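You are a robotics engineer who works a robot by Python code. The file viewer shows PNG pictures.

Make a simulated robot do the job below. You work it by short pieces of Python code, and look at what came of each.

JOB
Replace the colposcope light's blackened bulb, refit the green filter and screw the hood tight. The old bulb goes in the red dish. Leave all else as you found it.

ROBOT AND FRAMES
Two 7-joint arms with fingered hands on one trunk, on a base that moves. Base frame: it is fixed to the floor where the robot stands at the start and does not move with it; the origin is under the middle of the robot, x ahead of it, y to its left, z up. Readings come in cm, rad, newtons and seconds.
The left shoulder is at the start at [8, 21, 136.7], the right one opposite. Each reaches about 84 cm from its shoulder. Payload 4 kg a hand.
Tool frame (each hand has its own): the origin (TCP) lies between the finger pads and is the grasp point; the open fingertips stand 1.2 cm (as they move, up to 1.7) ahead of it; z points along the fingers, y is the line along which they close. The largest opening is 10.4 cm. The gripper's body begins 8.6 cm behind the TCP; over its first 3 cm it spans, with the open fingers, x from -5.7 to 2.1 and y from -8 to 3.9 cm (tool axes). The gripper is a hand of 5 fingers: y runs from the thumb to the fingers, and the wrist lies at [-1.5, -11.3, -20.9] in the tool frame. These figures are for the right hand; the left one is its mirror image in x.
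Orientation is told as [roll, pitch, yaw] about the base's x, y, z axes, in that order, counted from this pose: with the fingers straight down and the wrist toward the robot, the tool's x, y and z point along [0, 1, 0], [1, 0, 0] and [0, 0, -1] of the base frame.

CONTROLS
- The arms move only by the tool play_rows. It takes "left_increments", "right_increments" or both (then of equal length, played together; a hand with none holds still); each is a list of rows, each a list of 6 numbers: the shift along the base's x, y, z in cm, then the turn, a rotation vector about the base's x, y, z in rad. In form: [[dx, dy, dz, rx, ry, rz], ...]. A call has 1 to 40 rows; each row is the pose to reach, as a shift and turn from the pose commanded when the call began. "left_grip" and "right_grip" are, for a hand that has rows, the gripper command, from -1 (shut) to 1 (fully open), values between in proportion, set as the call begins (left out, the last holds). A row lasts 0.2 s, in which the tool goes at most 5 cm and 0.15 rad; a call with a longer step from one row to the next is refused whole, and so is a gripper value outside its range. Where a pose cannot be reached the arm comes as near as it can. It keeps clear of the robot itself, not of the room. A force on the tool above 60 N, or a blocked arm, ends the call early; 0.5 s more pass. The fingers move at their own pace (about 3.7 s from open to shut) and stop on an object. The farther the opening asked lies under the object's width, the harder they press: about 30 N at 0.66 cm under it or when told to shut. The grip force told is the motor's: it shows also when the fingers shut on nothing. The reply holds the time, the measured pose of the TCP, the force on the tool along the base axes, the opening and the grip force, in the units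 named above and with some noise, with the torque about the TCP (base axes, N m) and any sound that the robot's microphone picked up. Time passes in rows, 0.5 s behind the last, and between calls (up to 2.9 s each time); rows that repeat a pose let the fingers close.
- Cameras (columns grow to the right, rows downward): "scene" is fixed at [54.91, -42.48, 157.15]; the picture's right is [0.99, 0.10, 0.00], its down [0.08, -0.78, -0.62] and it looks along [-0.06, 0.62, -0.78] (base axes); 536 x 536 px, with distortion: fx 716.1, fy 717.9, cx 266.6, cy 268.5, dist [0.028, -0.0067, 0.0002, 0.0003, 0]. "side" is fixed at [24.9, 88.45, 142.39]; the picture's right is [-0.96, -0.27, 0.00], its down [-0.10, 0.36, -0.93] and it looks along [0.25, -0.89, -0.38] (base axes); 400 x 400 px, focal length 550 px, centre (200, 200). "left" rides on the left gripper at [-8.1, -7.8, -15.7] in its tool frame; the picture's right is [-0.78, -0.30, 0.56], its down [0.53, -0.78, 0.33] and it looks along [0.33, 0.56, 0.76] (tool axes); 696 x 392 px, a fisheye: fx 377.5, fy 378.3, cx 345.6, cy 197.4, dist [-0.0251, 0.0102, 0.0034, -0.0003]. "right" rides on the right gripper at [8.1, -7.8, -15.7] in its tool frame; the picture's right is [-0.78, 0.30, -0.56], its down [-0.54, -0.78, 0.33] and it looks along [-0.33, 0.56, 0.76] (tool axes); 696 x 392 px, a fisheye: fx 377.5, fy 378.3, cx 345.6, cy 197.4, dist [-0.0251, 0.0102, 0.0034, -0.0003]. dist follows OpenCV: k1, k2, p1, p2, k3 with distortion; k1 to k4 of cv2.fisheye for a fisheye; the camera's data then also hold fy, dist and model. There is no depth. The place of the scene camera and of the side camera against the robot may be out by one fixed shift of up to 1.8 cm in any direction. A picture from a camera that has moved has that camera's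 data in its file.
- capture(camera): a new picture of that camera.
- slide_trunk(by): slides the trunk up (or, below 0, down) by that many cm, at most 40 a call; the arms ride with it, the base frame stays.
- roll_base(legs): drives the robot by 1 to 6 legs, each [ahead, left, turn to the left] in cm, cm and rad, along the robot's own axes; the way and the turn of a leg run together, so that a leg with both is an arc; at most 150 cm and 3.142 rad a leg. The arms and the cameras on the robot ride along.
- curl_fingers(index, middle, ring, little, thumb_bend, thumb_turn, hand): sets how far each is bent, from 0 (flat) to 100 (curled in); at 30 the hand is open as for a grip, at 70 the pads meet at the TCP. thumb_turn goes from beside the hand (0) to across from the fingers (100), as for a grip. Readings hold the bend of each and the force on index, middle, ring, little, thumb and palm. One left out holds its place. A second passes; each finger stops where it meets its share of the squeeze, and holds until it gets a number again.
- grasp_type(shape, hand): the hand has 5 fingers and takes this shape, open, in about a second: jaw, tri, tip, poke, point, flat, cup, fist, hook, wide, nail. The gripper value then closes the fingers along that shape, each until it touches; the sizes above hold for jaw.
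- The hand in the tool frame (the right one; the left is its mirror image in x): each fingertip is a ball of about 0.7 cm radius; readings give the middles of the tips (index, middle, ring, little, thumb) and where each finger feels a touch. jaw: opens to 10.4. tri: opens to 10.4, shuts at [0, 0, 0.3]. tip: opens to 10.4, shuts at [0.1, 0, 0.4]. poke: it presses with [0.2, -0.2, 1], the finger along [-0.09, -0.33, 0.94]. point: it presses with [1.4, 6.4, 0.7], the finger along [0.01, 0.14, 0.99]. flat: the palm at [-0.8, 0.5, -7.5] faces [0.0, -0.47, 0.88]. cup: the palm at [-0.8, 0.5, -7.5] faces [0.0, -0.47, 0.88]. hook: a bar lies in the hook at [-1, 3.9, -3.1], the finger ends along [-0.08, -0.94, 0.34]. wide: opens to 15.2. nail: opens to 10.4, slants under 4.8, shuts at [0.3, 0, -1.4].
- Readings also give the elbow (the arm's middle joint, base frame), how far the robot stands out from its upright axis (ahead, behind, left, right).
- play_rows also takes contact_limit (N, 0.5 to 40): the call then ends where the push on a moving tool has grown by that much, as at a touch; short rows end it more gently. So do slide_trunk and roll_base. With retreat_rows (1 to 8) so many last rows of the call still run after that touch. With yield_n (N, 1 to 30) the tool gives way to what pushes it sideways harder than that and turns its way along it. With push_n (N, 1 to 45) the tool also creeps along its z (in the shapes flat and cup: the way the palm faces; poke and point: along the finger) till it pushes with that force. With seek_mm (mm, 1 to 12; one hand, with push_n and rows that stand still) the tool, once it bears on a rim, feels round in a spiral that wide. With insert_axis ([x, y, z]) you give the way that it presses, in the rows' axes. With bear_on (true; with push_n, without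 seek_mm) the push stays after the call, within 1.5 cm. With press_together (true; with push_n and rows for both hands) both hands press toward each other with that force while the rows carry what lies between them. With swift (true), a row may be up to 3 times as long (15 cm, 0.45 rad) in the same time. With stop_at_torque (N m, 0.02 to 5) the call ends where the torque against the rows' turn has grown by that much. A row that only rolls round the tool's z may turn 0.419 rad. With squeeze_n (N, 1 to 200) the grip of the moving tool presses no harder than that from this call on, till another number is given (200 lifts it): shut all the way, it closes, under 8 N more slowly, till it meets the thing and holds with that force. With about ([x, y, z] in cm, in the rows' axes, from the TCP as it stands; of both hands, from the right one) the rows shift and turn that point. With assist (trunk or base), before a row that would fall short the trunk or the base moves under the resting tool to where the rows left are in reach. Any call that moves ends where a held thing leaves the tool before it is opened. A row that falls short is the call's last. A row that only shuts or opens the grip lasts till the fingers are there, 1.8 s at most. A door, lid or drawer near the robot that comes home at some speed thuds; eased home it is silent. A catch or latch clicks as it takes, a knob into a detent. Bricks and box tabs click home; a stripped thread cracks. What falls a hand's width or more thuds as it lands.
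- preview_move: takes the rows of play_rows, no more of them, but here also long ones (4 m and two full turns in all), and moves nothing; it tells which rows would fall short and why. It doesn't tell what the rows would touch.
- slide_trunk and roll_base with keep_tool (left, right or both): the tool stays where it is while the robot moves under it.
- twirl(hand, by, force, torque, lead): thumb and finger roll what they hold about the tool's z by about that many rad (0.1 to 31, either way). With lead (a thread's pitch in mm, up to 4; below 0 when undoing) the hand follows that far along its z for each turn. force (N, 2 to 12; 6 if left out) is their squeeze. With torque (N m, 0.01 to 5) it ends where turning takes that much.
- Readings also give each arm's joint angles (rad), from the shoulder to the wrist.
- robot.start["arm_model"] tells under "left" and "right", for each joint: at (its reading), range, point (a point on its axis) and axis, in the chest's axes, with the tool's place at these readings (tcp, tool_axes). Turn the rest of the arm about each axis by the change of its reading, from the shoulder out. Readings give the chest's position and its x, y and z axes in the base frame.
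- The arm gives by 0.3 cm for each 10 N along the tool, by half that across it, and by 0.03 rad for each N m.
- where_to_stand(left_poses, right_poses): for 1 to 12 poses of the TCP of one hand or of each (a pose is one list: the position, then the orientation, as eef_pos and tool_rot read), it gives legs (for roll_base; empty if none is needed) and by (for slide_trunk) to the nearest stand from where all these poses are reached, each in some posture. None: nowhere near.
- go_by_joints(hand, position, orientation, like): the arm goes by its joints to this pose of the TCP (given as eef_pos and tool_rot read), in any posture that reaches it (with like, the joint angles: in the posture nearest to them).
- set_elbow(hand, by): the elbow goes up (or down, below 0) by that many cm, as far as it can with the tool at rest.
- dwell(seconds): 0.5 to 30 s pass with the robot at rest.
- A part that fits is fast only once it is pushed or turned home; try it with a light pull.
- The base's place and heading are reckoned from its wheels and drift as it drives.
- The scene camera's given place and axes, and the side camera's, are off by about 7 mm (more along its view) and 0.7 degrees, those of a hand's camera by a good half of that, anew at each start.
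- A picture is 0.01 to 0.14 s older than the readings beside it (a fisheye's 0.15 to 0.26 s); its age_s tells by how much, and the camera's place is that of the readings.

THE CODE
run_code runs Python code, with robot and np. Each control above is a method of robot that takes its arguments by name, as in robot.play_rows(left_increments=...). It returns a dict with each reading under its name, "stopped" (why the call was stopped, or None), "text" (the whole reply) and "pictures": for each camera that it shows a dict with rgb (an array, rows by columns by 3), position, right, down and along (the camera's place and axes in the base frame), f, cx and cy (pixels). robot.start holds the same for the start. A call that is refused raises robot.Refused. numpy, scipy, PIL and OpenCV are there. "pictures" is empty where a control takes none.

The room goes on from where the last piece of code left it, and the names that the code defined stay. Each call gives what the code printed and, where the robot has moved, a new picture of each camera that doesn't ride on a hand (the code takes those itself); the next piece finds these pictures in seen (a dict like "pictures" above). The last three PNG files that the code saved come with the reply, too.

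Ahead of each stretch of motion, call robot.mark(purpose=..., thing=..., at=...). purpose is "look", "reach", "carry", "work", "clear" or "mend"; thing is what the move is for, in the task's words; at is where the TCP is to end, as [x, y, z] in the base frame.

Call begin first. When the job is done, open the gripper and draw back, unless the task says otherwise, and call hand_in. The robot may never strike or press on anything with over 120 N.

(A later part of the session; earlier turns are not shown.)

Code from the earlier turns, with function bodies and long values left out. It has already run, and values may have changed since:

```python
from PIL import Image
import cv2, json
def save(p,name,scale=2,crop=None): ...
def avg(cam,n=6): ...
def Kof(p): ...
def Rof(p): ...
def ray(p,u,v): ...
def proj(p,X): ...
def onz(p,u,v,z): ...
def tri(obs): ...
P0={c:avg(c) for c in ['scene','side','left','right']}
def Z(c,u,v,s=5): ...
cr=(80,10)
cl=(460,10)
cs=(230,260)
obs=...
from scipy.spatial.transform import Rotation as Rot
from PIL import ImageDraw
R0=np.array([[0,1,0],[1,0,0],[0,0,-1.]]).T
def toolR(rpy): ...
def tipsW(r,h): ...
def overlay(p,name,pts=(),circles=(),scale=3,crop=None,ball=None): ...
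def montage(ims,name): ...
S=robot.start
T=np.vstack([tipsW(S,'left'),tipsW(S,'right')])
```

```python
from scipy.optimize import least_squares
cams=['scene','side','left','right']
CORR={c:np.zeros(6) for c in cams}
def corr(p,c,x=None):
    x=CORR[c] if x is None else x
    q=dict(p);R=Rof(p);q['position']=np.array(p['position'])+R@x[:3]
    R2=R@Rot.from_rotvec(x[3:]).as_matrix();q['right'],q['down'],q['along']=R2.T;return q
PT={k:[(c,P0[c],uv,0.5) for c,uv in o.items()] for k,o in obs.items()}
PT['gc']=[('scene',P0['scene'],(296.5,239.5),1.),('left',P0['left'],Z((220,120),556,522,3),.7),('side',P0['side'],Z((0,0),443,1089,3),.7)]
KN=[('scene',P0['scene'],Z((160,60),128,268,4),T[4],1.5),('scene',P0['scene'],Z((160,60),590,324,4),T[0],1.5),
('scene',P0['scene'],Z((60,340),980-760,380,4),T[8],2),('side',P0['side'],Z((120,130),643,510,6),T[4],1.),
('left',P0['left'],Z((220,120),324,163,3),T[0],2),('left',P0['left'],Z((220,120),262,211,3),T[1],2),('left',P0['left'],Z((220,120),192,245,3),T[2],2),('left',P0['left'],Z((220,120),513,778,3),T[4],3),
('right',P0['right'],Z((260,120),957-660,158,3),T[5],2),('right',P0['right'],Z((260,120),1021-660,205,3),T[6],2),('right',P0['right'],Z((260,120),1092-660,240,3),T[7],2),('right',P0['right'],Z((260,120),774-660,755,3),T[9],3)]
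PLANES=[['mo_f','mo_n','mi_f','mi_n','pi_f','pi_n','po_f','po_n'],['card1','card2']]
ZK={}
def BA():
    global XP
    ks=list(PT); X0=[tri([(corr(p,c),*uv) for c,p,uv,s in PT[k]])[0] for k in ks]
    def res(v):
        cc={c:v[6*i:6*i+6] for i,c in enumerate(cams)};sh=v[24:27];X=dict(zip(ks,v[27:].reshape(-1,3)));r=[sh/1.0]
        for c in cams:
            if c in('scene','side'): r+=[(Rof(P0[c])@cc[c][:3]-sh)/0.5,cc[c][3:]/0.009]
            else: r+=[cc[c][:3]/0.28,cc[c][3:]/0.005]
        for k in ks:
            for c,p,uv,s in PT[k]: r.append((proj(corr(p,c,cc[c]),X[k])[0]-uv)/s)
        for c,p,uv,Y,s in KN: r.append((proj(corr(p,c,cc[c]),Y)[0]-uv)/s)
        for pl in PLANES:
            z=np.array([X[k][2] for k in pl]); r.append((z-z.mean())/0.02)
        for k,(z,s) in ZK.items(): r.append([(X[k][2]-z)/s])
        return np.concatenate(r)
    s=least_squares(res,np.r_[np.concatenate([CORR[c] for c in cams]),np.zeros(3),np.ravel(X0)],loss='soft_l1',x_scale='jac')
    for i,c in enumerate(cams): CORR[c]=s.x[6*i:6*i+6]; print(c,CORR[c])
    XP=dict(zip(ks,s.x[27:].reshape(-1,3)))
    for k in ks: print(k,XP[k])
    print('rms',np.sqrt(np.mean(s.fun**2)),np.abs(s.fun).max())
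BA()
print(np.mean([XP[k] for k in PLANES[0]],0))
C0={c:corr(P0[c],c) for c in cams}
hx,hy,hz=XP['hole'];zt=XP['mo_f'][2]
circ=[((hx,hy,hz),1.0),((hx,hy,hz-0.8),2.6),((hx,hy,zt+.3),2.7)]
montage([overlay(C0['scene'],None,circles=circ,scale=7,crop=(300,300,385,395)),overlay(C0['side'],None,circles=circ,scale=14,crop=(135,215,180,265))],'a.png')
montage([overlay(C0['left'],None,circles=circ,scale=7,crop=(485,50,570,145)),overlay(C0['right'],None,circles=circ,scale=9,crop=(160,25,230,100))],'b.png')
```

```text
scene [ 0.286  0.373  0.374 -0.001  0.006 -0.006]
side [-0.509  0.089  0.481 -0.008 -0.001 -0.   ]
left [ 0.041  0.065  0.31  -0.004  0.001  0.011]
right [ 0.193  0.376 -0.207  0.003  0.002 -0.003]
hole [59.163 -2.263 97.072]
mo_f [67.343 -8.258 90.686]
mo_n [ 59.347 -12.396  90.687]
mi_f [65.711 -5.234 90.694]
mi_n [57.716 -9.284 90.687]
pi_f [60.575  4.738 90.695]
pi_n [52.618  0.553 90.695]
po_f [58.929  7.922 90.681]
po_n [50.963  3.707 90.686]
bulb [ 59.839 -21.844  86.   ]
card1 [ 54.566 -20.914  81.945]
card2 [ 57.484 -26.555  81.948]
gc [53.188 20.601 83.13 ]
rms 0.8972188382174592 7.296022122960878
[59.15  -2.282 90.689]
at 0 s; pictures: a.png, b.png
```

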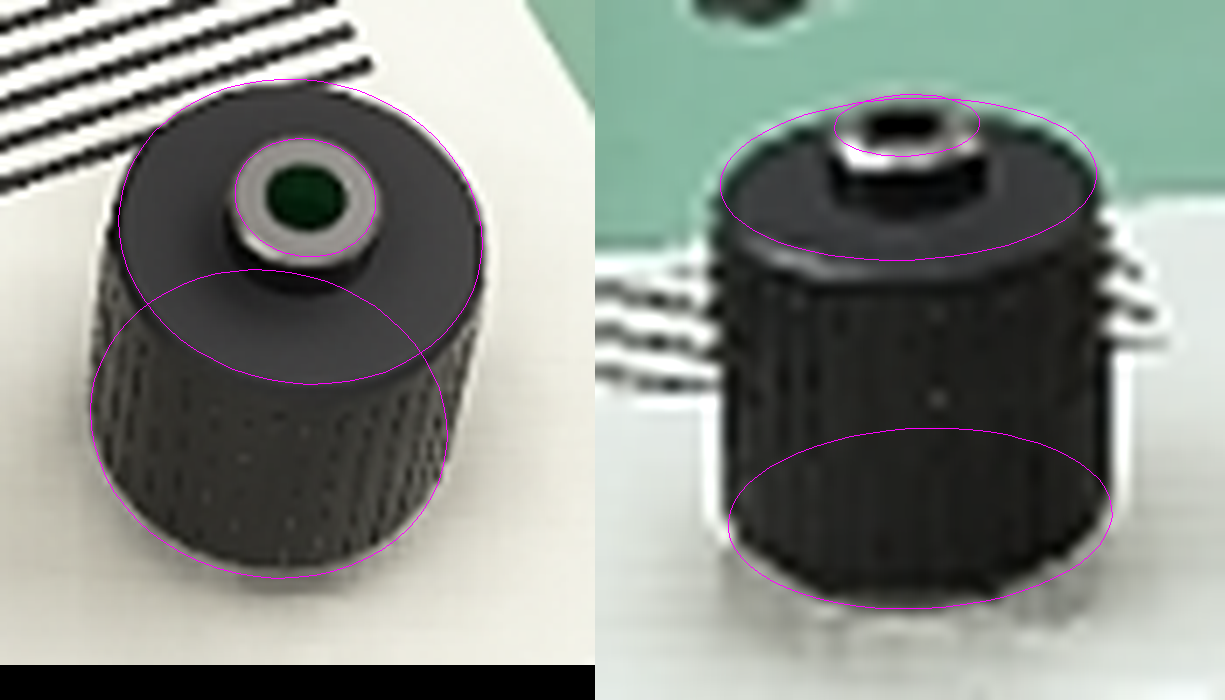

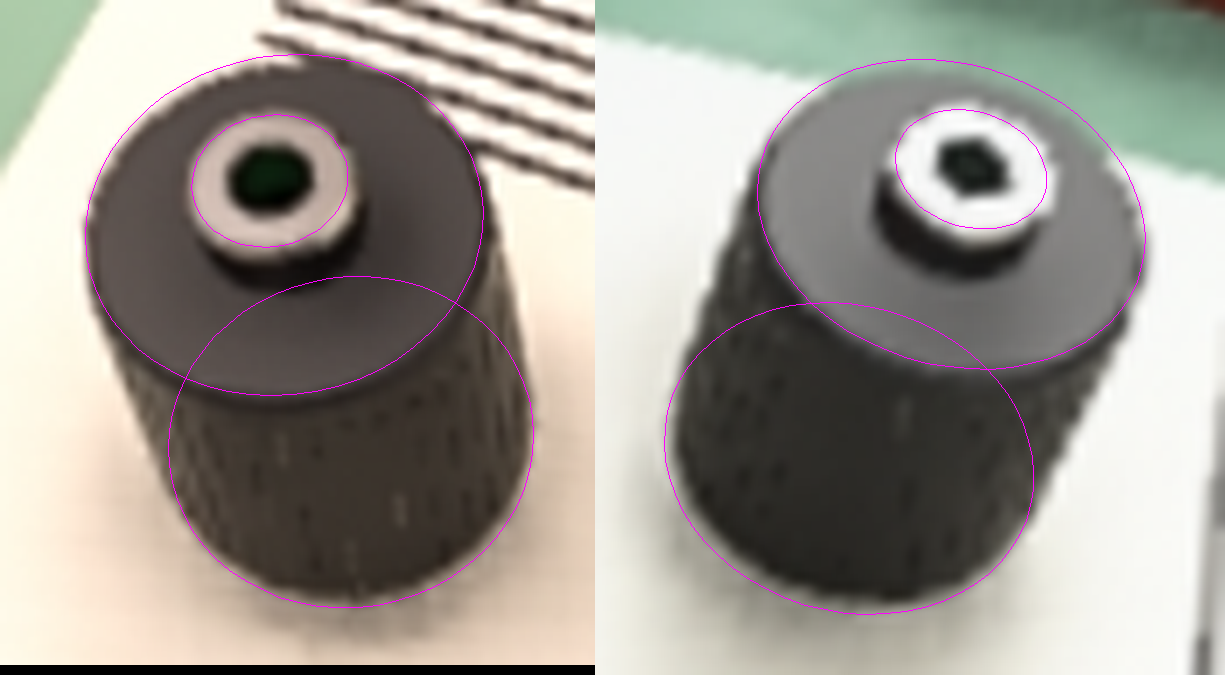

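```python
cd=(355,10)
dc=[(Z(cd,385,108,8),Z((0,0),26,808,3)),(Z(cd,745,190,8),Z((0,0),174,800,3)),(Z(cd,440,650,8),Z((0,0),166,882,3)),(Z(cd,97,503,8),Z((0,0),5,896,3))]
D=[tri([(C0['left'],*a),(C0['side'],*b)]) for a,b in dc]
for d in D: print(d)
dish=np.mean([d[0] for d in D],0);print('dish',dish)
print('box corners',[onz(C0['scene'],*Z(cs,*uv),zt) for uv in [(45,243),(638,55),(1092,820),(418,1075)]])
print('table edge',[onz(C0['scene'],*uv,82) for uv in [(52,88),(199,535)]])
def state():
    return LAST
LAST=robot.start
CMD={h:(np.array(S[h+'_eef_pos']),Rot.from_euler('xyz',[0,0,0])) for h in('left','right')}
def prev(h,poses):
    p0,r0=CMD[h]
    rows=[list(np.array(p)-p0)+list((Rot.from_euler('xyz',e)*r0.inv()).as_rotvec()) for p,e in poses]
    return robot.preview_move(**{h+'_increments':rows})['text']
for h in('left','right'):
    for sg in(1,-1):
        print(h,sg,prev(h,[((hx,hy,94.5),(0,0,sg*a)) for a in np.arange(0,2.6,0.2)]))
print(prev('right',[((dish[0],dish[1],87),(0,0,0.3))]))
print(prev('left',[((dish[0],dish[1],87),(0,0,-0.3))]))
print(robot.where_to_stand(right_poses=[[dish[0]-1,dish[1]-1,86,0,0,0.3],[hx,hy,94,0,0,0.3],[59.8,-21.8,86,0,0,0.3]])['text'])
```

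```text
(array([91.091,  1.722, 84.259]), [0.15, 0.15])
(array([82.059, -2.335, 84.344]), [0.19, 0.19])
(array([77.175,  7.497, 84.334]), [0.14, 0.14])
(array([86.429, 11.411, 84.049]), [0.05, 0.05])
dish [84.188  4.574 84.246]
box corners [array([47.789,  3.394, 90.686]), array([60.915, 10.241, 90.686]), array([70.445, -8.268, 90.686]), array([ 57.348, -15.022,  90.686])]
table edge [array([10.737, 49.829, 82.   ]), array([ 46.417, -19.028,  82.   ])]
left 1 left hand would fall short: row 8, 9, 10, 11, 12, 13 (row 8: joint 4 at its end (1 is at the shoulder); short by 0.2 cm and 0.209 rad; no clear posture reaches the last pose from here; it does with the base 20.0 cm ahead and 0.0 to the left; with assist the robot looks for a place from which the rows are in reach)
left fingertips at the last pose, as now bent (base frame): [[55.1, 2.0, 94.2], [53.9, 0.9, 94.1], [52.7, -0.3, 94.5], [51.9, -1.6, 96.4], [63.3, -6.3, 94.3]]
left -1 left hand would fall short: row 11, 12, 13 (row 11: joint 4 at its end (1 is at the shoulder); short by 0.2 cm and 0.209 rad; no clear posture reaches the last pose from here; it does with the base 10.0 cm ahead and 0.0 to the left and the trunk moved by -15.0; it does with the tool turned by [-0.017, -0.524, 0.0] rad about the base axes; with assist the robot looks for a place from which the rows are in reach)
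left fingertips at the last pose, as now bent (base frame): [[54.3, -5.8, 94.2], [55.4, -7.1, 94.1], [56.5, -8.4, 94.5], [57.7, -9.3, 96.4], [63.3, 1.7, 94.3]]
right 1 right hand would fall short: row 11, 12, 13 (row 11: joint 4 at its end (1 is at the shoulder); short by 0.3 cm and 0.122 rad; no clear posture reaches the last pose from here; it does with the base 10.0 cm ahead and 0.0 to the left and the trunk moved by -15.0; it does with the tool turned by [0.017, -0.524, 0.0] rad about the base axes; with assist the robot looks for a place from which the rows are in reach)
right fingertips at the last pose, as now bent (base frame): [[54.4, 1.3, 94.3], [55.5, 2.6, 94.2], [56.6, 3.8, 94.6], [57.8, 4.8, 96.5], [63.4, -6.2, 94.4]]
right -1 right hand would fall short: row 9, 10, 11, 12, 13 (row 9: joint 4 at its end (1 is at the shoulder); short by 0.2 cm and 0.192 rad; no clear posture reaches the last pose from here; it does with the base 7.1 cm ahead and 7.1 to the left and the trunk moved by -15.0; with assist the robot looks for a place from which the rows are in reach)
right fingertips at the last pose, as now bent (base frame): [[55.2, -6.6, 94.3], [54.0, -5.4, 94.2], [52.8, -4.1, 94.6], [52.0, -2.9, 96.5], [63.4, 1.8, 94.4]]
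right hand would fall short: row 1 (row 1: joint 4 at its end (1 is at the shoulder); short by 14.9 cm and 0.07 rad; no clear posture reaches the last pose from here; it does with the base 20.0 cm ahead and 0.0 to the left and the trunk moved by -15.0; with assist the robot looks for a place from which the rows are in reach)
right fingertips at the last pose, as now bent (base frame): [[89.5, 6.9, 86.8], [90.1, 5.3, 86.7], [90.6, 3.7, 87.1], [90.8, 2.2, 89.0], [78.5, 2.9, 86.9]]
left hand would fall short: row 1 (row 1: joint 4 at its end (1 is at the shoulder); short by 12.6 cm and 0.087 rad; no clear posture reaches the last pose from here; it does with the base 20.0 cm ahead and 0.0 to the left; with assist the robot looks for a place from which the rows are in reach)
left fingertips at the last pose, as now bent (base frame): [[89.4, 2.2, 86.7], [90.0, 3.8, 86.6], [90.6, 5.4, 87.0], [90.7, 6.9, 88.9], [78.4, 6.2, 86.8]]
legs: [[22.5, 7.5, 0.0]]
by: -10.0
at 0 s; pictures: scene, side
```

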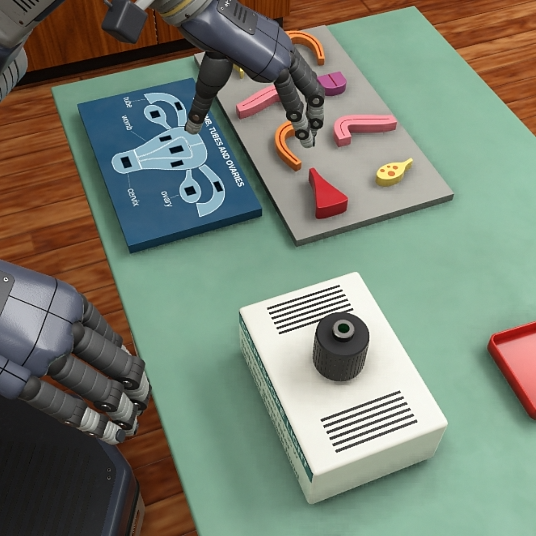

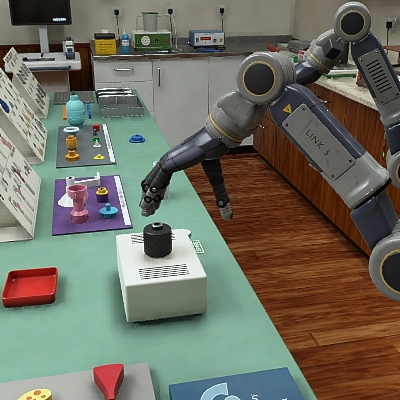

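```python
print('foot',[onz(C0['right'],u/2,v/2,z) for u,v in[(652,585),(725,567)] for z in (3,)])
print('base outline',[onz(C0['right'],u/2,v/2,30) for u,v in[(0,632),(85,615),(205,688),(243,780)]])
print('base L',[onz(C0['left'],u/2,v/2,30) for u,v in[(1245,712),(1285,696),(1390,718)]])
print('base corner tri',tri([(C0['right'],85/2,615/2),(C0['left'],1285/2,696/2)]),tri([(C0['right'],205/2,688/2),(C0['left'],1285/2,696/2)]))
print('scene base',[onz(C0['scene'],u,v,30) for u,v in[(133,470),(142,515),(100,425)]])
print('floor seen under edge', [onz(C0['right'],u/2,v/2,0) for u,v in[(0,465),(300,502),(600,518),(750,520)]],[onz(C0['scene'],u,v,0) for u,v in[(52,100),(100,250),(160,430),(197,535)]])
print('table corners',[onz(C0['scene'],u,v,82) for u,v in[(52,88),(414,6)]],onz(C0['side'],406/3,268/3,82))
AM=robot.start['arm_model']
def fk(h,q):
    m=AM[h];R=np.eye(3);t=np.zeros(3);pts=[]
    for i in range(7):
        a=np.array(m['axis'][i]);p=np.array(m['point'][i]);pts.append(R@p+t)
        Ri=Rot.from_rotvec(a/np.linalg.norm(a)*(q[i]-m['at'][i])).as_matrix()
        t=t+R@(p-Ri@p);R=R@Ri
    return R@np.array(m['tcp'])+t,R@np.array(m['tool_axes']).T,pts
def ik(h,pos,rpy,base,q0=None):
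    bx,by,th,cz=base;Rb=Rot.from_euler('z',th).as_matrix()
    p=Rb.T@(np.array(pos)-[bx,by,cz]);R=Rb.T@toolR(rpy);rg=np.array(AM[h]['range']);q0=np.array(AM[h]['at'] if q0 is None else q0)
    def f(q):
        a,b,_=fk(h,q);return np.r_[a-p,30*Rot.from_matrix(b@R.T).as_rotvec(),0.1*(q-q0)]
    s=least_squares(f,np.clip(q0,rg[:,0]+1e-3,rg[:,1]-1e-3),bounds=(rg[:,0],rg[:,1]));return s.x,round(float(np.linalg.norm(s.fun[:6])),2)
for base in[(12,-3,.3,132),(17,0,0,132),(16,-10,.4,130)]:
    print(base)
    for n,pos,y in[('dish',(83,3.5,86),.45),('sock',(hx,hy,94),.47),('sockup',(hx,hy,102),.47),('spare',(59.8,-21.8,85.5),.47),('spareup',(59.8,-21.8,100),.47)]:
        print(' ',n,*ik('right',pos,(0,0,y),base))
    for y in(-2,-1.5,0,1,1.4): print('  L',y,*ik('left',(hx,hy,94.5),(0,0,y),base))
```

```text
foot [array([ 78.9  , -73.275,   3.   ]), array([ 90.311, -87.854,   3.   ])]
base outline [array([16.406, 17.357, 30.   ]), array([24.789,  8.506, 30.   ]), array([25.382, -9.026, 30.   ]), array([ 17.299, -17.92 ,  30.   ])]
base L [array([28.24 , -2.238, 30.   ]), array([27.19 , -7.283, 30.   ]), array([ 17.287, -17.577,  30.   ])]
base corner tri (array([30.058, -0.844, 72.139]), [3.12, 3.12]) (array([25.058, -8.884, 16.926]), [0.34, 0.34])
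scene base [array([26.348,  7.612, 30.   ]), array([29.74 , -0.302, 30.   ]), array([18.115, 15.73 , 30.   ])]
floor seen under edge [array([34.507, 40.708,  0.   ]), array([59.637, -8.114,  0.   ]), array([ 87.016, -59.151,   0.   ]), array([104.93 , -92.243,   0.   ])] [array([-36.289, 145.025,   0.   ]), array([-3.974, 82.154,  0.   ]), array([23.674, 29.764,  0.   ]), array([36.339,  6.729,  0.   ])]
table corners [array([10.737, 49.829, 82.   ]), array([70.529, 81.011, 82.   ])] [ 140.01  -193.025   82.   ]
(12, -3, 0.3, 132)
  dish [-0.027  0.852 -0.114  0.523  0.146 -0.731 -0.096] 0.0
  sock [ 0.057  0.06  -0.228  1.889  0.011 -1.304  0.007] 0.0
  sockup [ 0.041  0.237 -0.227  2.023  0.036 -1.61   0.042] 0.0
  spare [ 0.418 -0.066  0.167  1.708  0.471 -1.183 -0.829] 0.0
  spareup [ 0.471  0.148  0.134  2.034  0.419 -1.682 -0.624] 0.0
  L -2 [-0.52   0.958 -0.016  0.619  0.651 -1.697 -1.726] 0.0
  L -1.5 [-0.451  0.732 -0.126  1.01   0.693 -1.513 -1.206] 0.0
  L 0 [-0.596  0.496 -0.335  1.398 -0.213 -1.342  0.628] 0.0
  L 1 [-0.855  0.788 -0.239  0.93  -0.479 -1.783  1.632] 0.0
  L 1.4 [-0.902  0.971 -0.167  0.603 -0.438 -1.876  2.005] 0.0
(17, 0, 0, 132)
  dish [-0.324  0.903 -0.142  0.436  0.176 -0.693 -0.099] 0.0
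  sock [-0.103  0.094 -0.376  1.86   0.025 -1.303  0.021] 0.0
  sockup [-0.139  0.272 -0.361  1.992  0.066 -1.601  0.074] 0.0
  spare [ 0.273 -0.039  0.005  1.685  0.458 -1.182 -0.822] 0.0
  spareup [ 0.3    0.17  -0.025  2.007  0.426 -1.664 -0.591] 0.0
  L -2 [-0.216  0.566 -0.169  1.275  0.761 -1.808 -1.445] 0.0
  L -1.5 [-0.178  0.39  -0.195  1.526  0.65  -1.587 -1.01 ] 0.0
  L 0 [-0.452  0.234 -0.357  1.733 -0.374 -1.492  0.76 ] 0.0
  L 1 [-0.757  0.541 -0.173  1.314 -0.577 -2.007  1.688] 0.0
  L 1.4 [-1.092  0.715  0.477  1.1   -0.934 -2.007  1.868] 0.0
(16, -10, 0.4, 130)
  dish [-0.04   0.718 -0.159  0.816  0.023 -0.888  0.136] 0.0
  sock [-0.047  0.047 -0.325  1.979 -0.169 -1.405  0.281] 0.0
  sockup [-0.081  0.259 -0.313  2.098 -0.124 -1.731  0.281] 0.0
  spare [ 0.306 -0.298  0.149  1.948  0.383 -1.099 -0.584] 0.0
  spareup [ 0.391 -0.018  0.111  2.287  0.336 -1.698 -0.43 ] 0.0
  L -2 [-0.446  0.851 -0.118  0.878  0.738 -1.87  -1.711] 0.0
  L -1.5 [-0.374  0.662 -0.165  1.196  0.74  -1.675 -1.24 ] 0.0
  L 0 [-0.505  0.382 -0.354  1.628 -0.149 -1.407  0.454] 0.0
  L 1 [-0.795  0.627 -0.276  1.267 -0.507 -1.871  1.463] 0.0
  L 1.4 [-0.886  0.766 -0.145  1.026 -0.539 -2.007  1.799] 0.0
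at 0 s; pictures: none, as the robot has not moved
```

```python
robot.mark(purpose='reach',thing='hood',at=[56.8,23.1,108])
r=robot.roll_base(legs=[[14.1,-6.2,0.3]]);LAST=r
print(r['text'])
P1={c:avg(c) for c in cams}
save(P1['left'],'a.png');save(P1['right'],'b.png')
```

```text
time: 2.1
left_eef_pos: [57.01, 22.7, 108.01]
left_tool_rot: [0.002, 0.004, 0.291]
left_wrist_force: [0.0, 0.5, -0.6]
left_ft_torque: [-0.03, -0.01, -0.02]
left_opening: 10.37
left_grasp_force: 0.1
left_shape: jaw
left_bend: [30.0, 30.0, 30.0, 30.0, 30.0, 97.0]
left_finger forces: [0.0, 0.0, 0.0, 0.1, 0.1, 0.0]
left_fingertips: [[-0.65, 5.94, 0.28], [1.02, 5.86, 0.3], [2.73, 6.0, 0.06], [4.33, 5.77, -1.85], [0.01, -5.99, 0.25]]
left_joint angles: [-0.113, 0.332, -0.117, 1.963, -0.103, -1.662, 0.192]
left_elbow: [24.35, 20.23, 107.79]
right_eef_pos: [57.14, -11.48, 112.53]
right_tool_rot: [0.001, 0.004, 0.291]
right_wrist_force: [0.2, 0.6, 0.2]
right_ft_torque: [0.05, 0.0, -0.03]
right_opening: 10.36
right_grasp_force: 0.0
right_shape: jaw
right_bend: [30.0, 30.0, 30.0, 30.0, 30.0, 97.0]
right_finger forces: [0.1, 0.1, 0.0, 0.1, 0.0, 0.1]
right_fingertips: [[0.59, 5.84, 0.3], [-1.03, 5.89, 0.42], [-2.79, 5.96, -0.02], [-4.33, 5.72, -1.87], [-0.01, -5.84, 0.13]]
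right_joint angles: [0.133, 0.225, -0.15, 2.372, 0.019, -1.948, 0.038]
right_elbow: [33.52, -21.27, 107.06]
trunk travel left (down, up): [-74.2, 9.8]
robot x, y, heading: [14.74, -3.84, 0.29]
stands out: [55.6, 27.0, 28.1, 28.3]
chest position: [15.29, -3.85, 136.8]
chest axes: [[0.9577, 0.2877, -0.0028], [-0.2877, 0.9577, 0.0003], [0.0028, 0.0006, 1.0]]
at 2 s; pictures: scene, side, a.png, b.png
```

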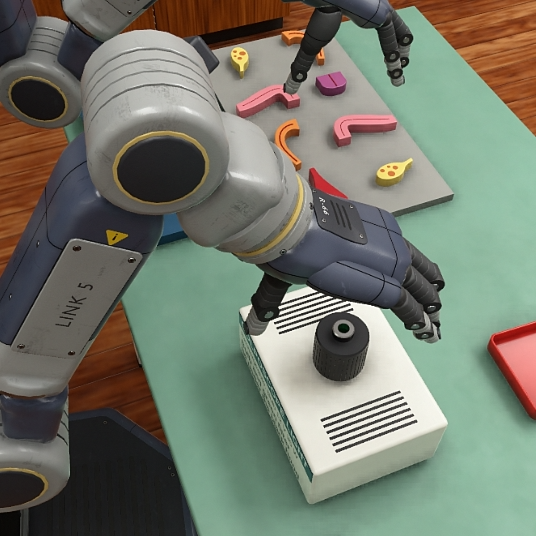

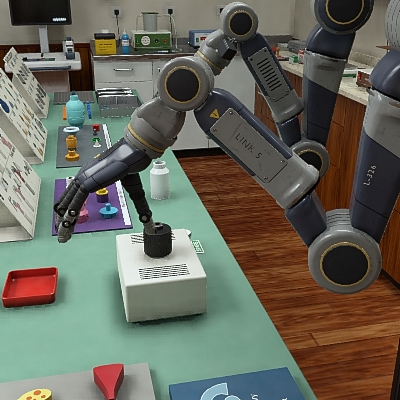

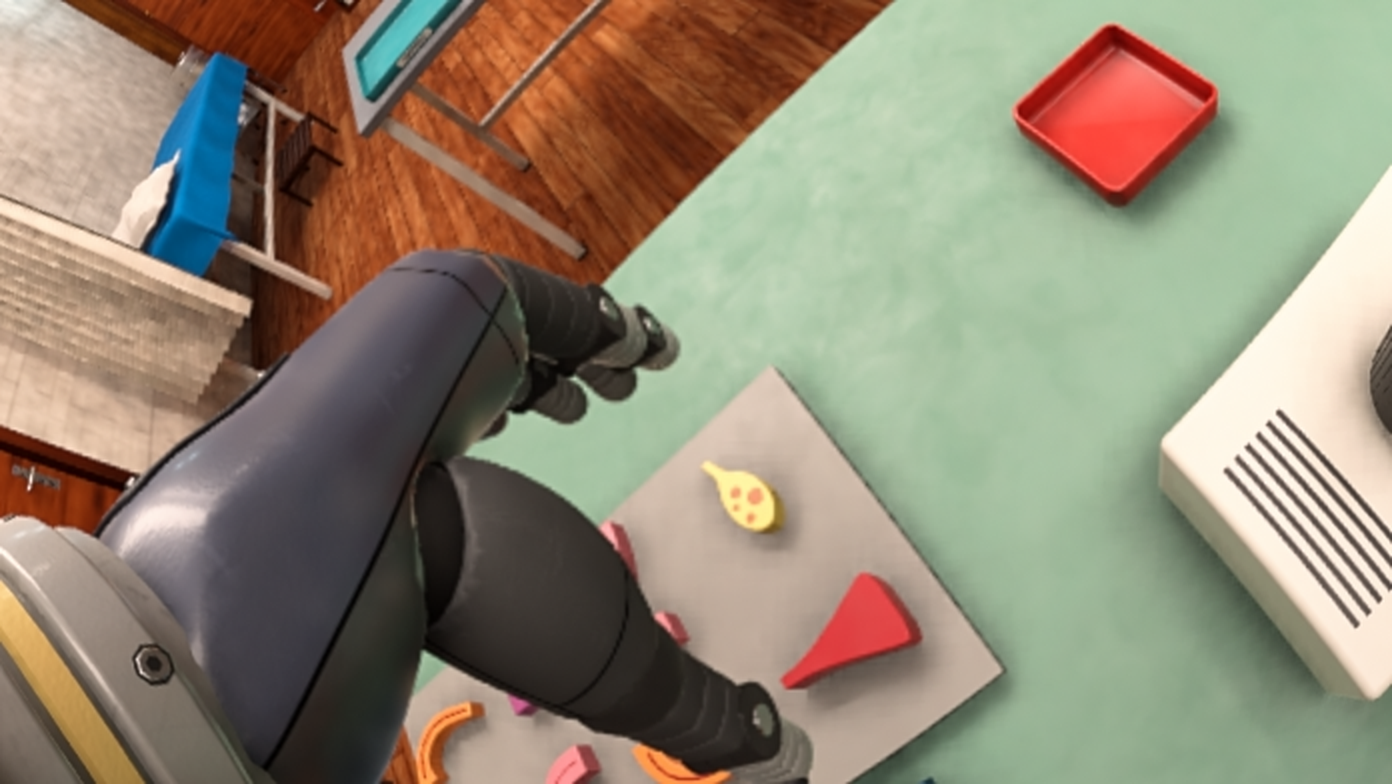

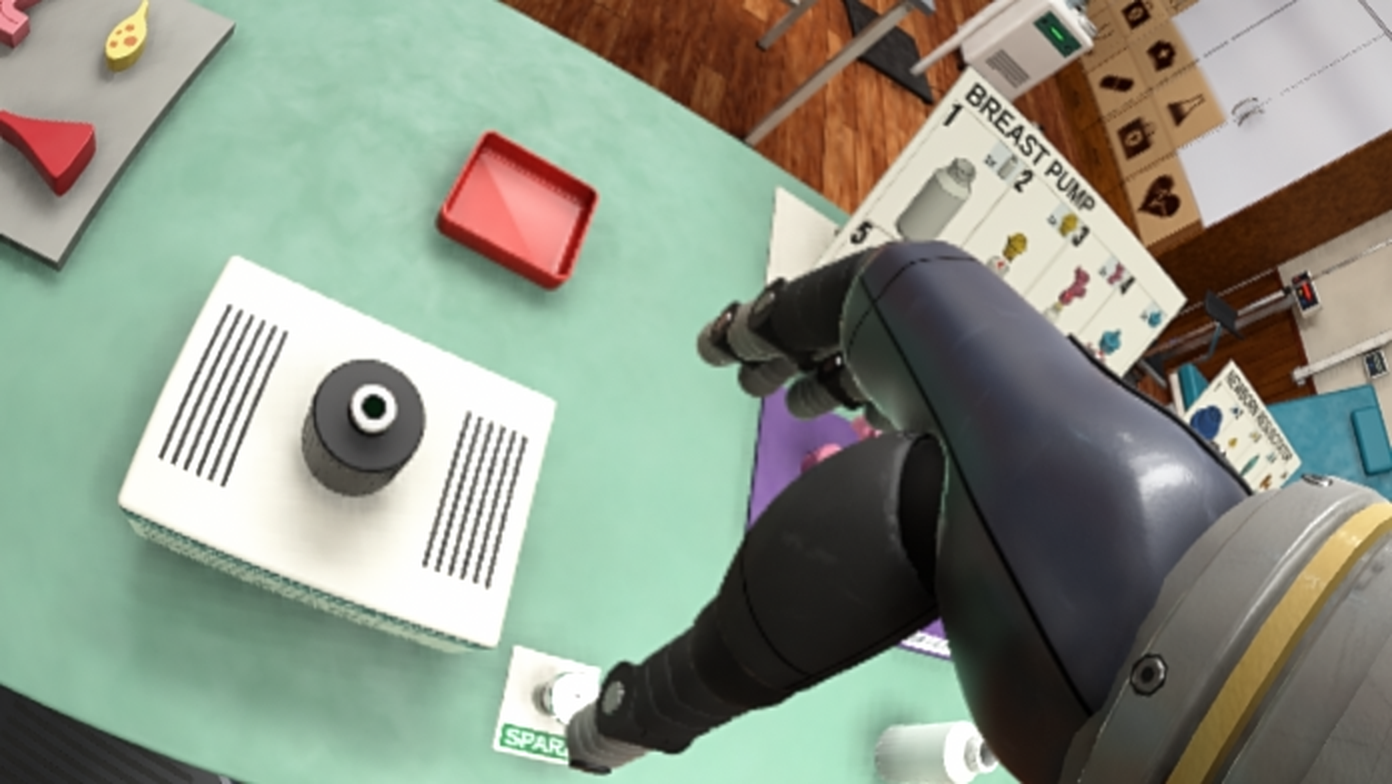

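```python
C1={c:corr(P1[c],c) for c in cams}
pts=list(XP.values())
overlay(C1['right'],'a.png',pts,scale=5,crop=(10,110,310,392))
overlay(C1['left'],'b.png',pts,scale=5,crop=(480,170,696,360))
T1=np.vstack([tipsW(r,'left'),tipsW(r,'right')])
montage([overlay(C1['scene'],None,T1,scale=4,crop=(230,40,460,360),ball=.7),overlay(C1['side'],None,T1,scale=6,crop=(45,100,165,255),ball=.7)],'c.png')
print(P1['scene']['position'],P1['side']['position'])
```

```text
[ 54.91 -42.48 157.15] [ 24.9   88.45 142.39]
at 2 s; pictures: a.png, b.png, c.png
```

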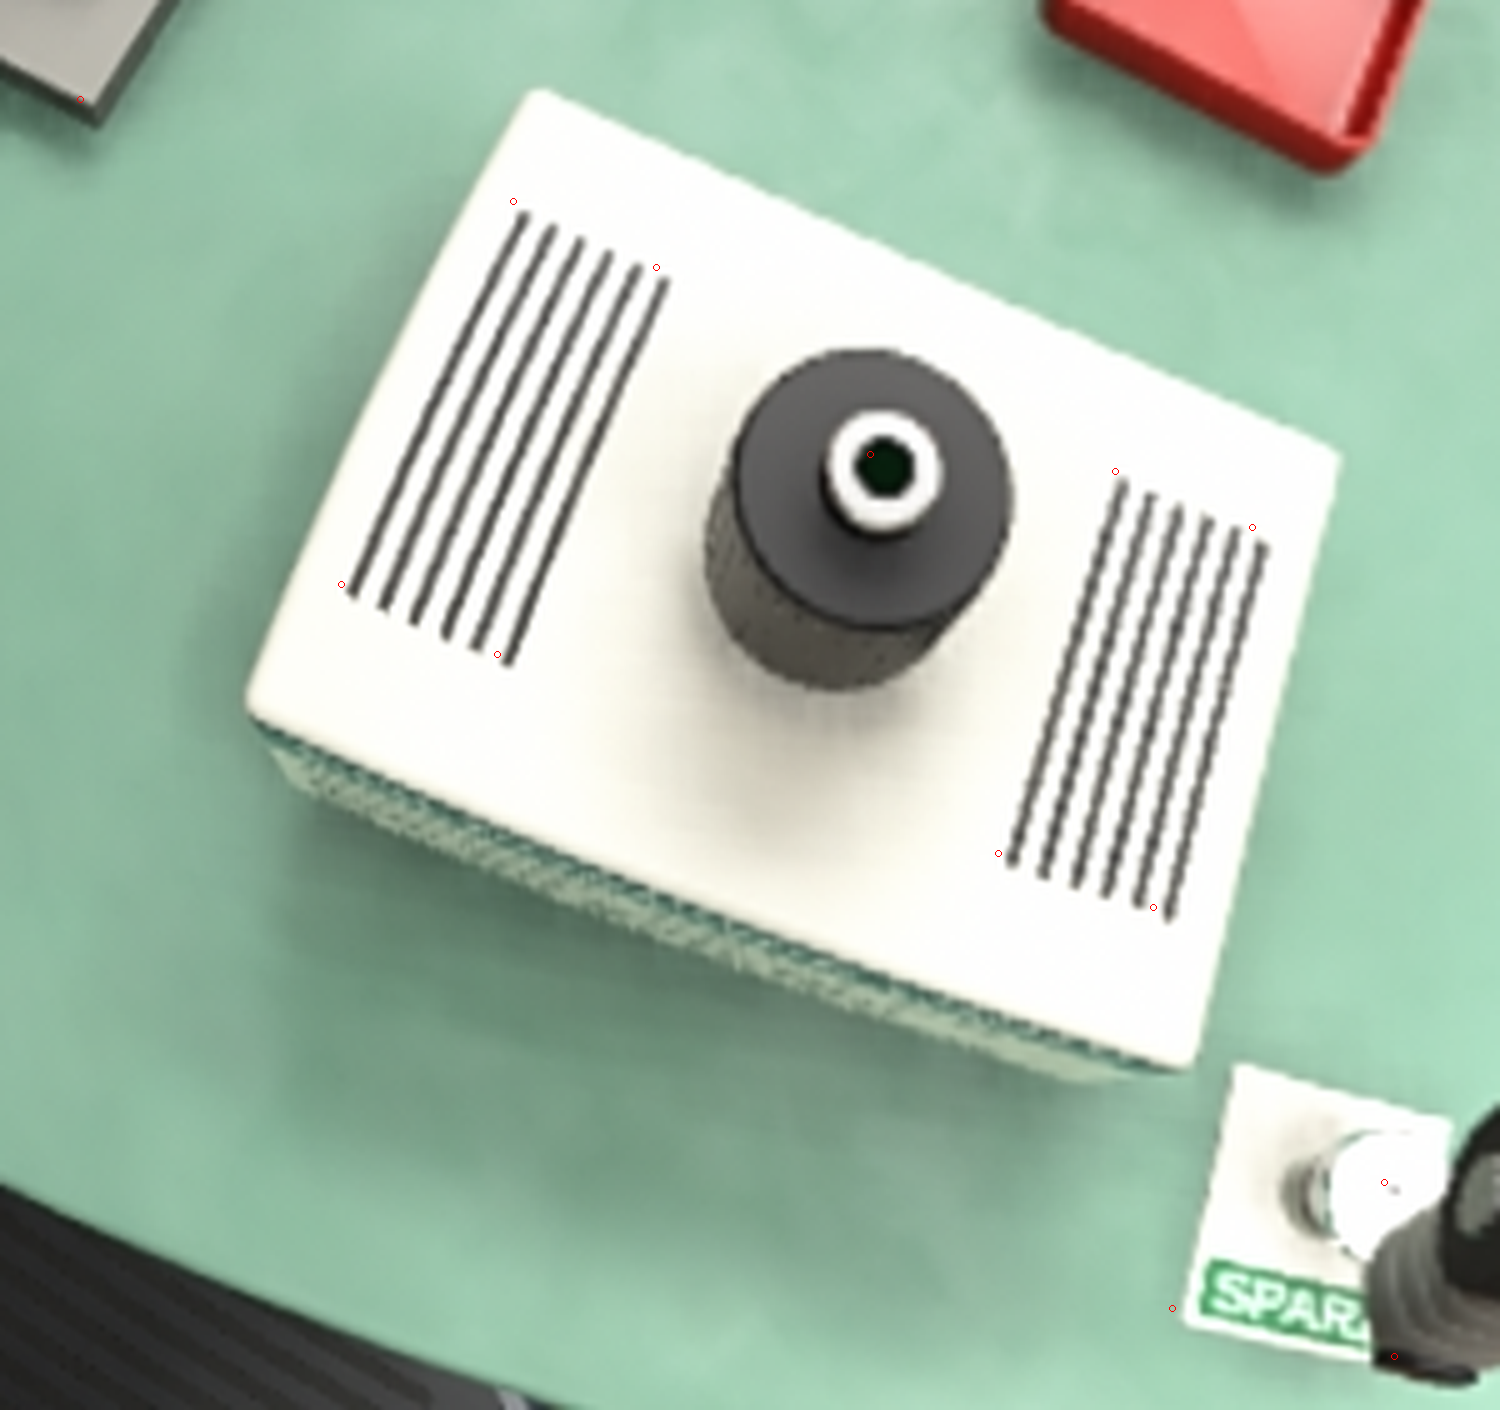

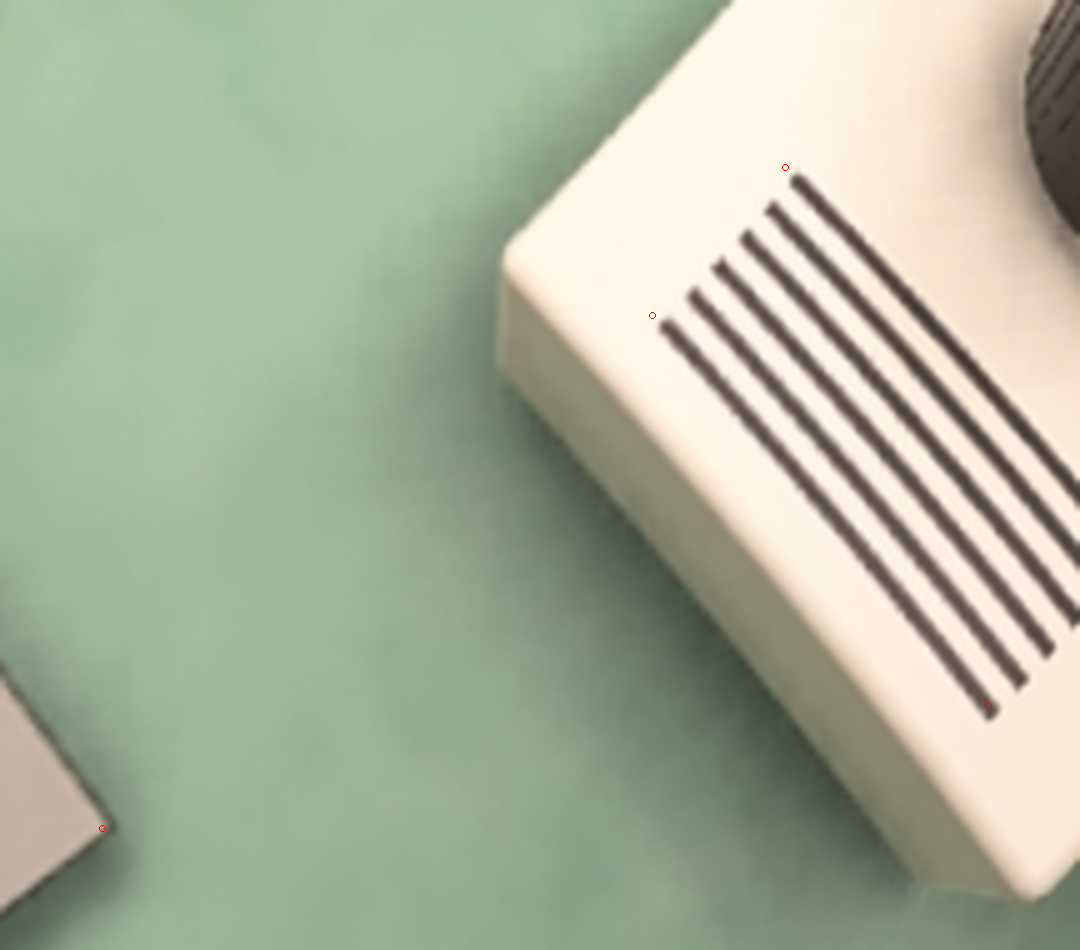

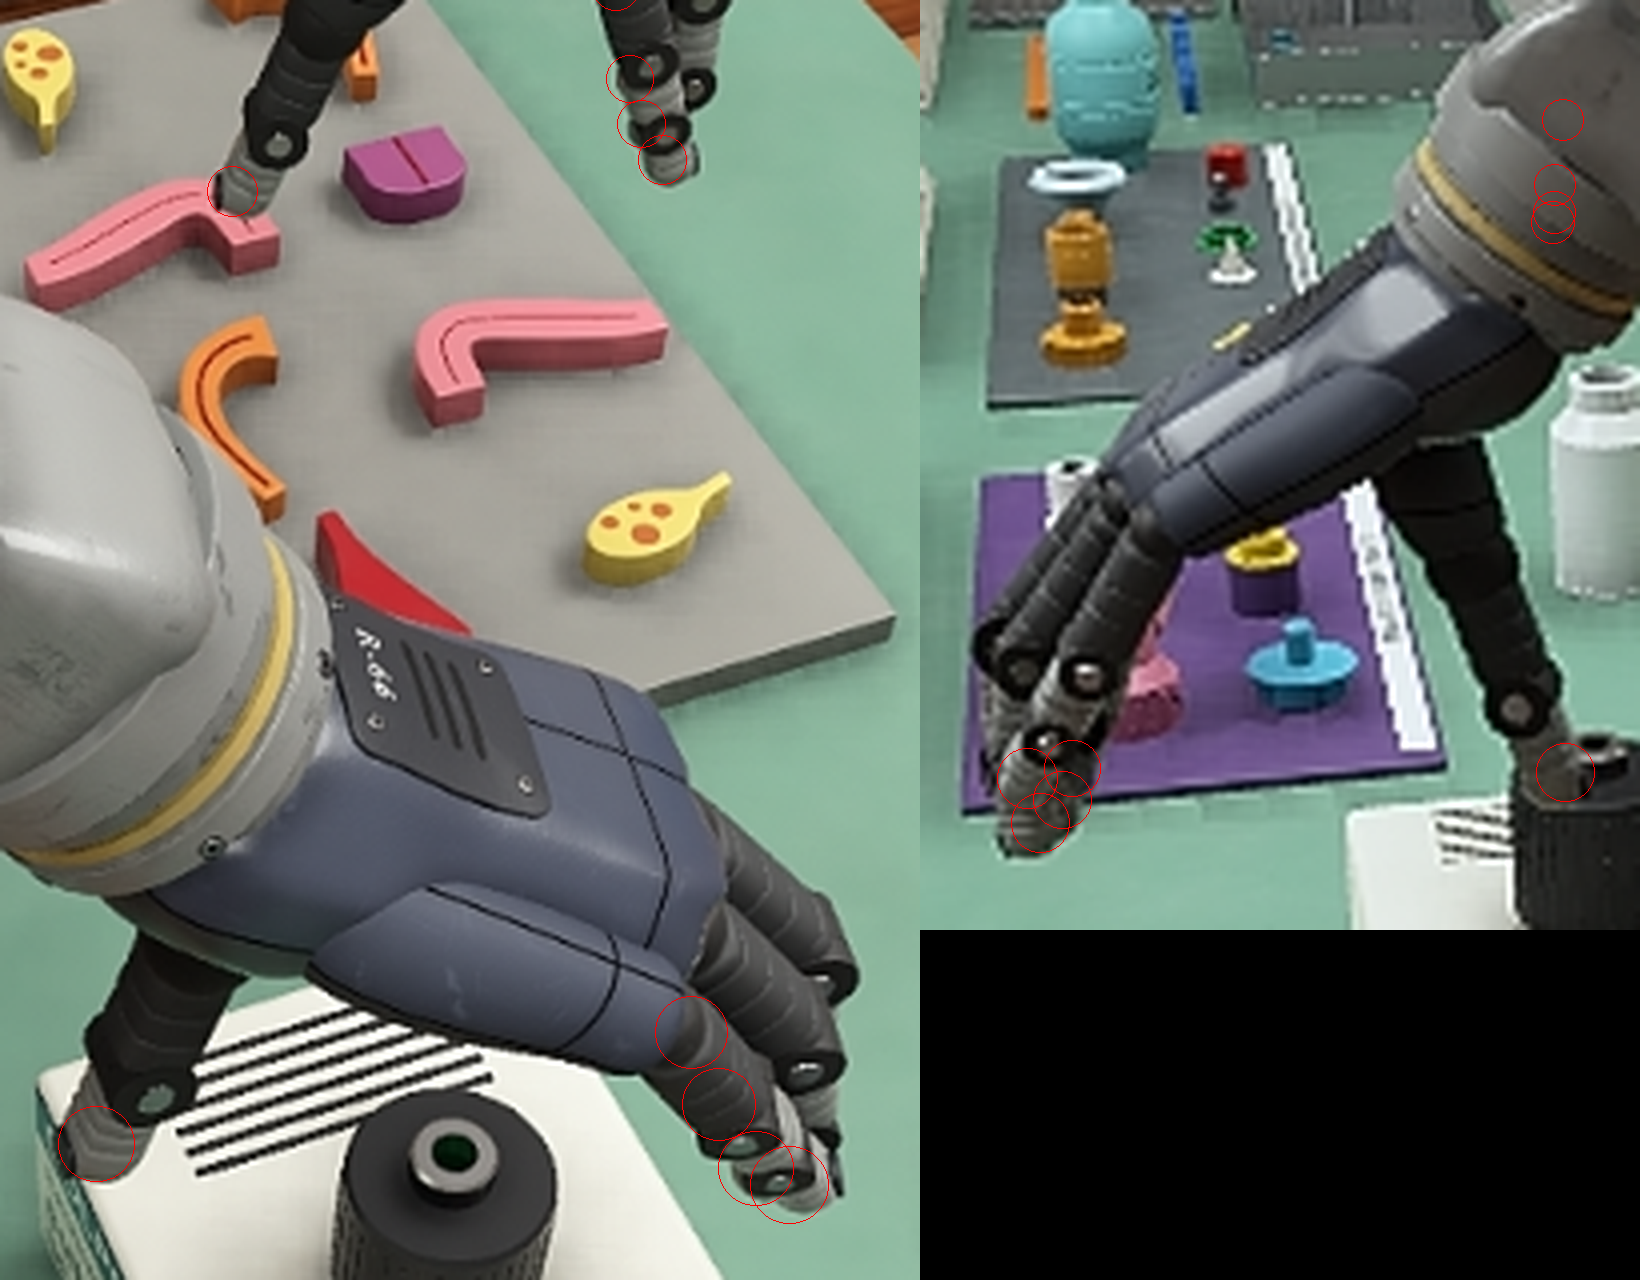

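```python
P0['left']['old']=True;P0['right']['old']=True
KN=[k+(True,) for k in KN]
c1=(10,110);c2=(480,170)
for k,uv in dict(hole=(884,466),po_f=(525,211),po_n=(351,598),pi_f=(666,277),pi_n=(506,666),mi_f=(1123,479),mi_n=(1011,867),mo_f=(1264,542),mo_n=(1168,920),bulb=(1395,1190),card1=(1183,1323),gc=(91,109)).items(): PT[k].append(('right',P1['right'],Z(c1,*uv),0.4))
for k,uv in dict(po_f=(662,320),po_n=(994,716),pi_f=(793,176),gc=(112,829)).items(): PT[k].append(('left',P1['left'],Z(c2,*uv),0.4))
KN+=[('scene',P1['scene'],Z((230,40),241,190,4),T1[4],1.2,False),('scene',P1['scene'],Z((230,40),668,161,4),T1[0],1.2,False),('scene',P1['scene'],Z((230,40),100,1143,4),T1[9],1.5,False),('side',P1['side'],Z((45,100),1558-920,772,6),T1[4],1,False),('side',P1['side'],Z((45,100),1030-920,826,6),T1[2],1,False)]
DR=np.zeros(3)
def dr(X,d):
    return Rot.from_euler('z',d[2]).apply(X)+[d[0],d[1],0]
def drp(p,d):
    if not p.get('old'): return p
    q=dict(p);q['position']=dr(p['position'],d)
    for k in('right','down','along'): q[k]=Rot.from_euler('z',d[2]).apply(p[k])
    return q
XK={}
def BA():
    global XP,DR
    ks=list(PT); X0=[tri([(corr(drp(p,DR),c),*uv) for c,p,uv,s in PT[k]])[0] for k in ks]
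    def res(v):
        cc={c:v[6*i:6*i+6] for i,c in enumerate(cams)};sh=v[24:27];d=v[27:30];X=dict(zip(ks,v[30:].reshape(-1,3)));r=[sh/1.0,d/[.3,.3,.005]]
        cache={}
        def cp(p,c):
            if id(p) not in cache: cache[id(p)]=corr(drp(p,d),c,cc[c])
            return cache[id(p)]
        for c in cams:
            if c in('scene','side'): r+=[(Rof(P0[c])@cc[c][:3]-sh)/0.5,cc[c][3:]/0.009]
            else: r+=[cc[c][:3]/0.28,cc[c][3:]/0.005]
        for k in ks:
            for c,p,uv,s in PT[k]: r.append((proj(cp(p,c),X[k])[0]-uv)/s)
        for c,p,uv,Y,s,old in KN: r.append((proj(cp(p,c),dr(Y,d) if old else Y)[0]-uv)/s)
        for pl in PLANES:
            z=np.array([X[k][2] for k in pl]); r.append((z-z.mean())/0.02)
        for k,(z,s) in ZK.items(): r.append([(X[k][2]-z)/s])
        for k,(xy,s) in XK.items(): r.append((X[k][:2]-xy)/s)
        return np.concatenate(r)
    s=least_squares(res,np.r_[np.concatenate([CORR[c] for c in cams]),np.zeros(3),DR,np.ravel(X0)],loss='soft_l1',x_scale='jac',max_nfev=40)
    for i,c in enumerate(cams): CORR[c]=s.x[6*i:6*i+6]; print(c,CORR[c])
    DR=s.x[27:30];print('drift',DR)
    XP=dict(zip(ks,s.x[30:].reshape(-1,3)))
    for k in ks: print(k,XP[k])
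    print('rms',np.sqrt(np.mean(s.fun**2)),np.abs(s.fun).max(), 'vent mid',np.mean([XP[k] for k in PLANES[0]],0))
BA()
hx,hy,hz=XP['hole'];zt=XP['mo_f'][2]
CMD={h:(np.array(r[h+'_eef_pos']),Rot.from_euler('xyz',r[h+'_tool_rot'])) for h in('left','right')}
for sg in(1,-1):
    print(sg,prev('right',[((hx,hy,94.3),(0,0,0.3+sg*a)) for a in np.arange(0,2.8,0.2)]))
print(prev('right',[((83,3.5,86),(0,0,0.4))]))
```

```text
scene [ 0.183  0.293 -0.112 -0.005  0.006 -0.008]
side [-0.255  0.11   0.746 -0.007 -0.003 -0.001]
left [ 0.038 -0.155  0.233 -0.012 -0.     0.005]
right [ 0.006  0.509 -0.347  0.008  0.007 -0.003]
drift [-0.079 -0.054 -0.005]
hole [59.141 -2.52  97.128]
mo_f [67.375 -8.548 90.701]
mo_n [ 59.374 -12.718  90.704]
mi_f [65.752 -5.424 90.708]
mi_n [57.72  -9.587 90.703]
pi_f [60.555  4.514 90.706]
pi_n [52.574  0.286 90.712]
po_f [58.912  7.668 90.696]
po_n [50.905  3.431 90.7  ]
bulb [ 59.955 -22.201  85.898]
card1 [ 54.567 -21.278  81.956]
card2 [ 57.516 -26.881  81.959]
gc [53.109 20.297 83.129]
rms 1.0053011152853155 7.566912256080499 vent mid [59.146 -2.547 90.704]
1 every row is in reach
right fingertips at the last pose, as now bent (base frame): [[53.2, -1.8, 94.2], [53.5, -0.1, 94.1], [53.9, 1.6, 94.5], [54.5, 3.0, 96.4], [64.7, -4.0, 94.3]]
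-1 every row is in reach
right fingertips at the last pose, as now bent (base frame): [[55.6, -7.3, 94.2], [54.3, -6.2, 94.1], [53.0, -5.1, 94.5], [52.0, -4.0, 96.4], [62.9, 1.8, 94.3]]
every row is in reach
right fingertips at the last pose, as now bent (base frame): [[88.0, 6.3, 85.9], [88.7, 4.7, 85.8], [89.4, 3.2, 86.2], [89.8, 1.7, 88.1], [77.4, 1.2, 85.9]]
at 2 s; pictures: scene, side
```

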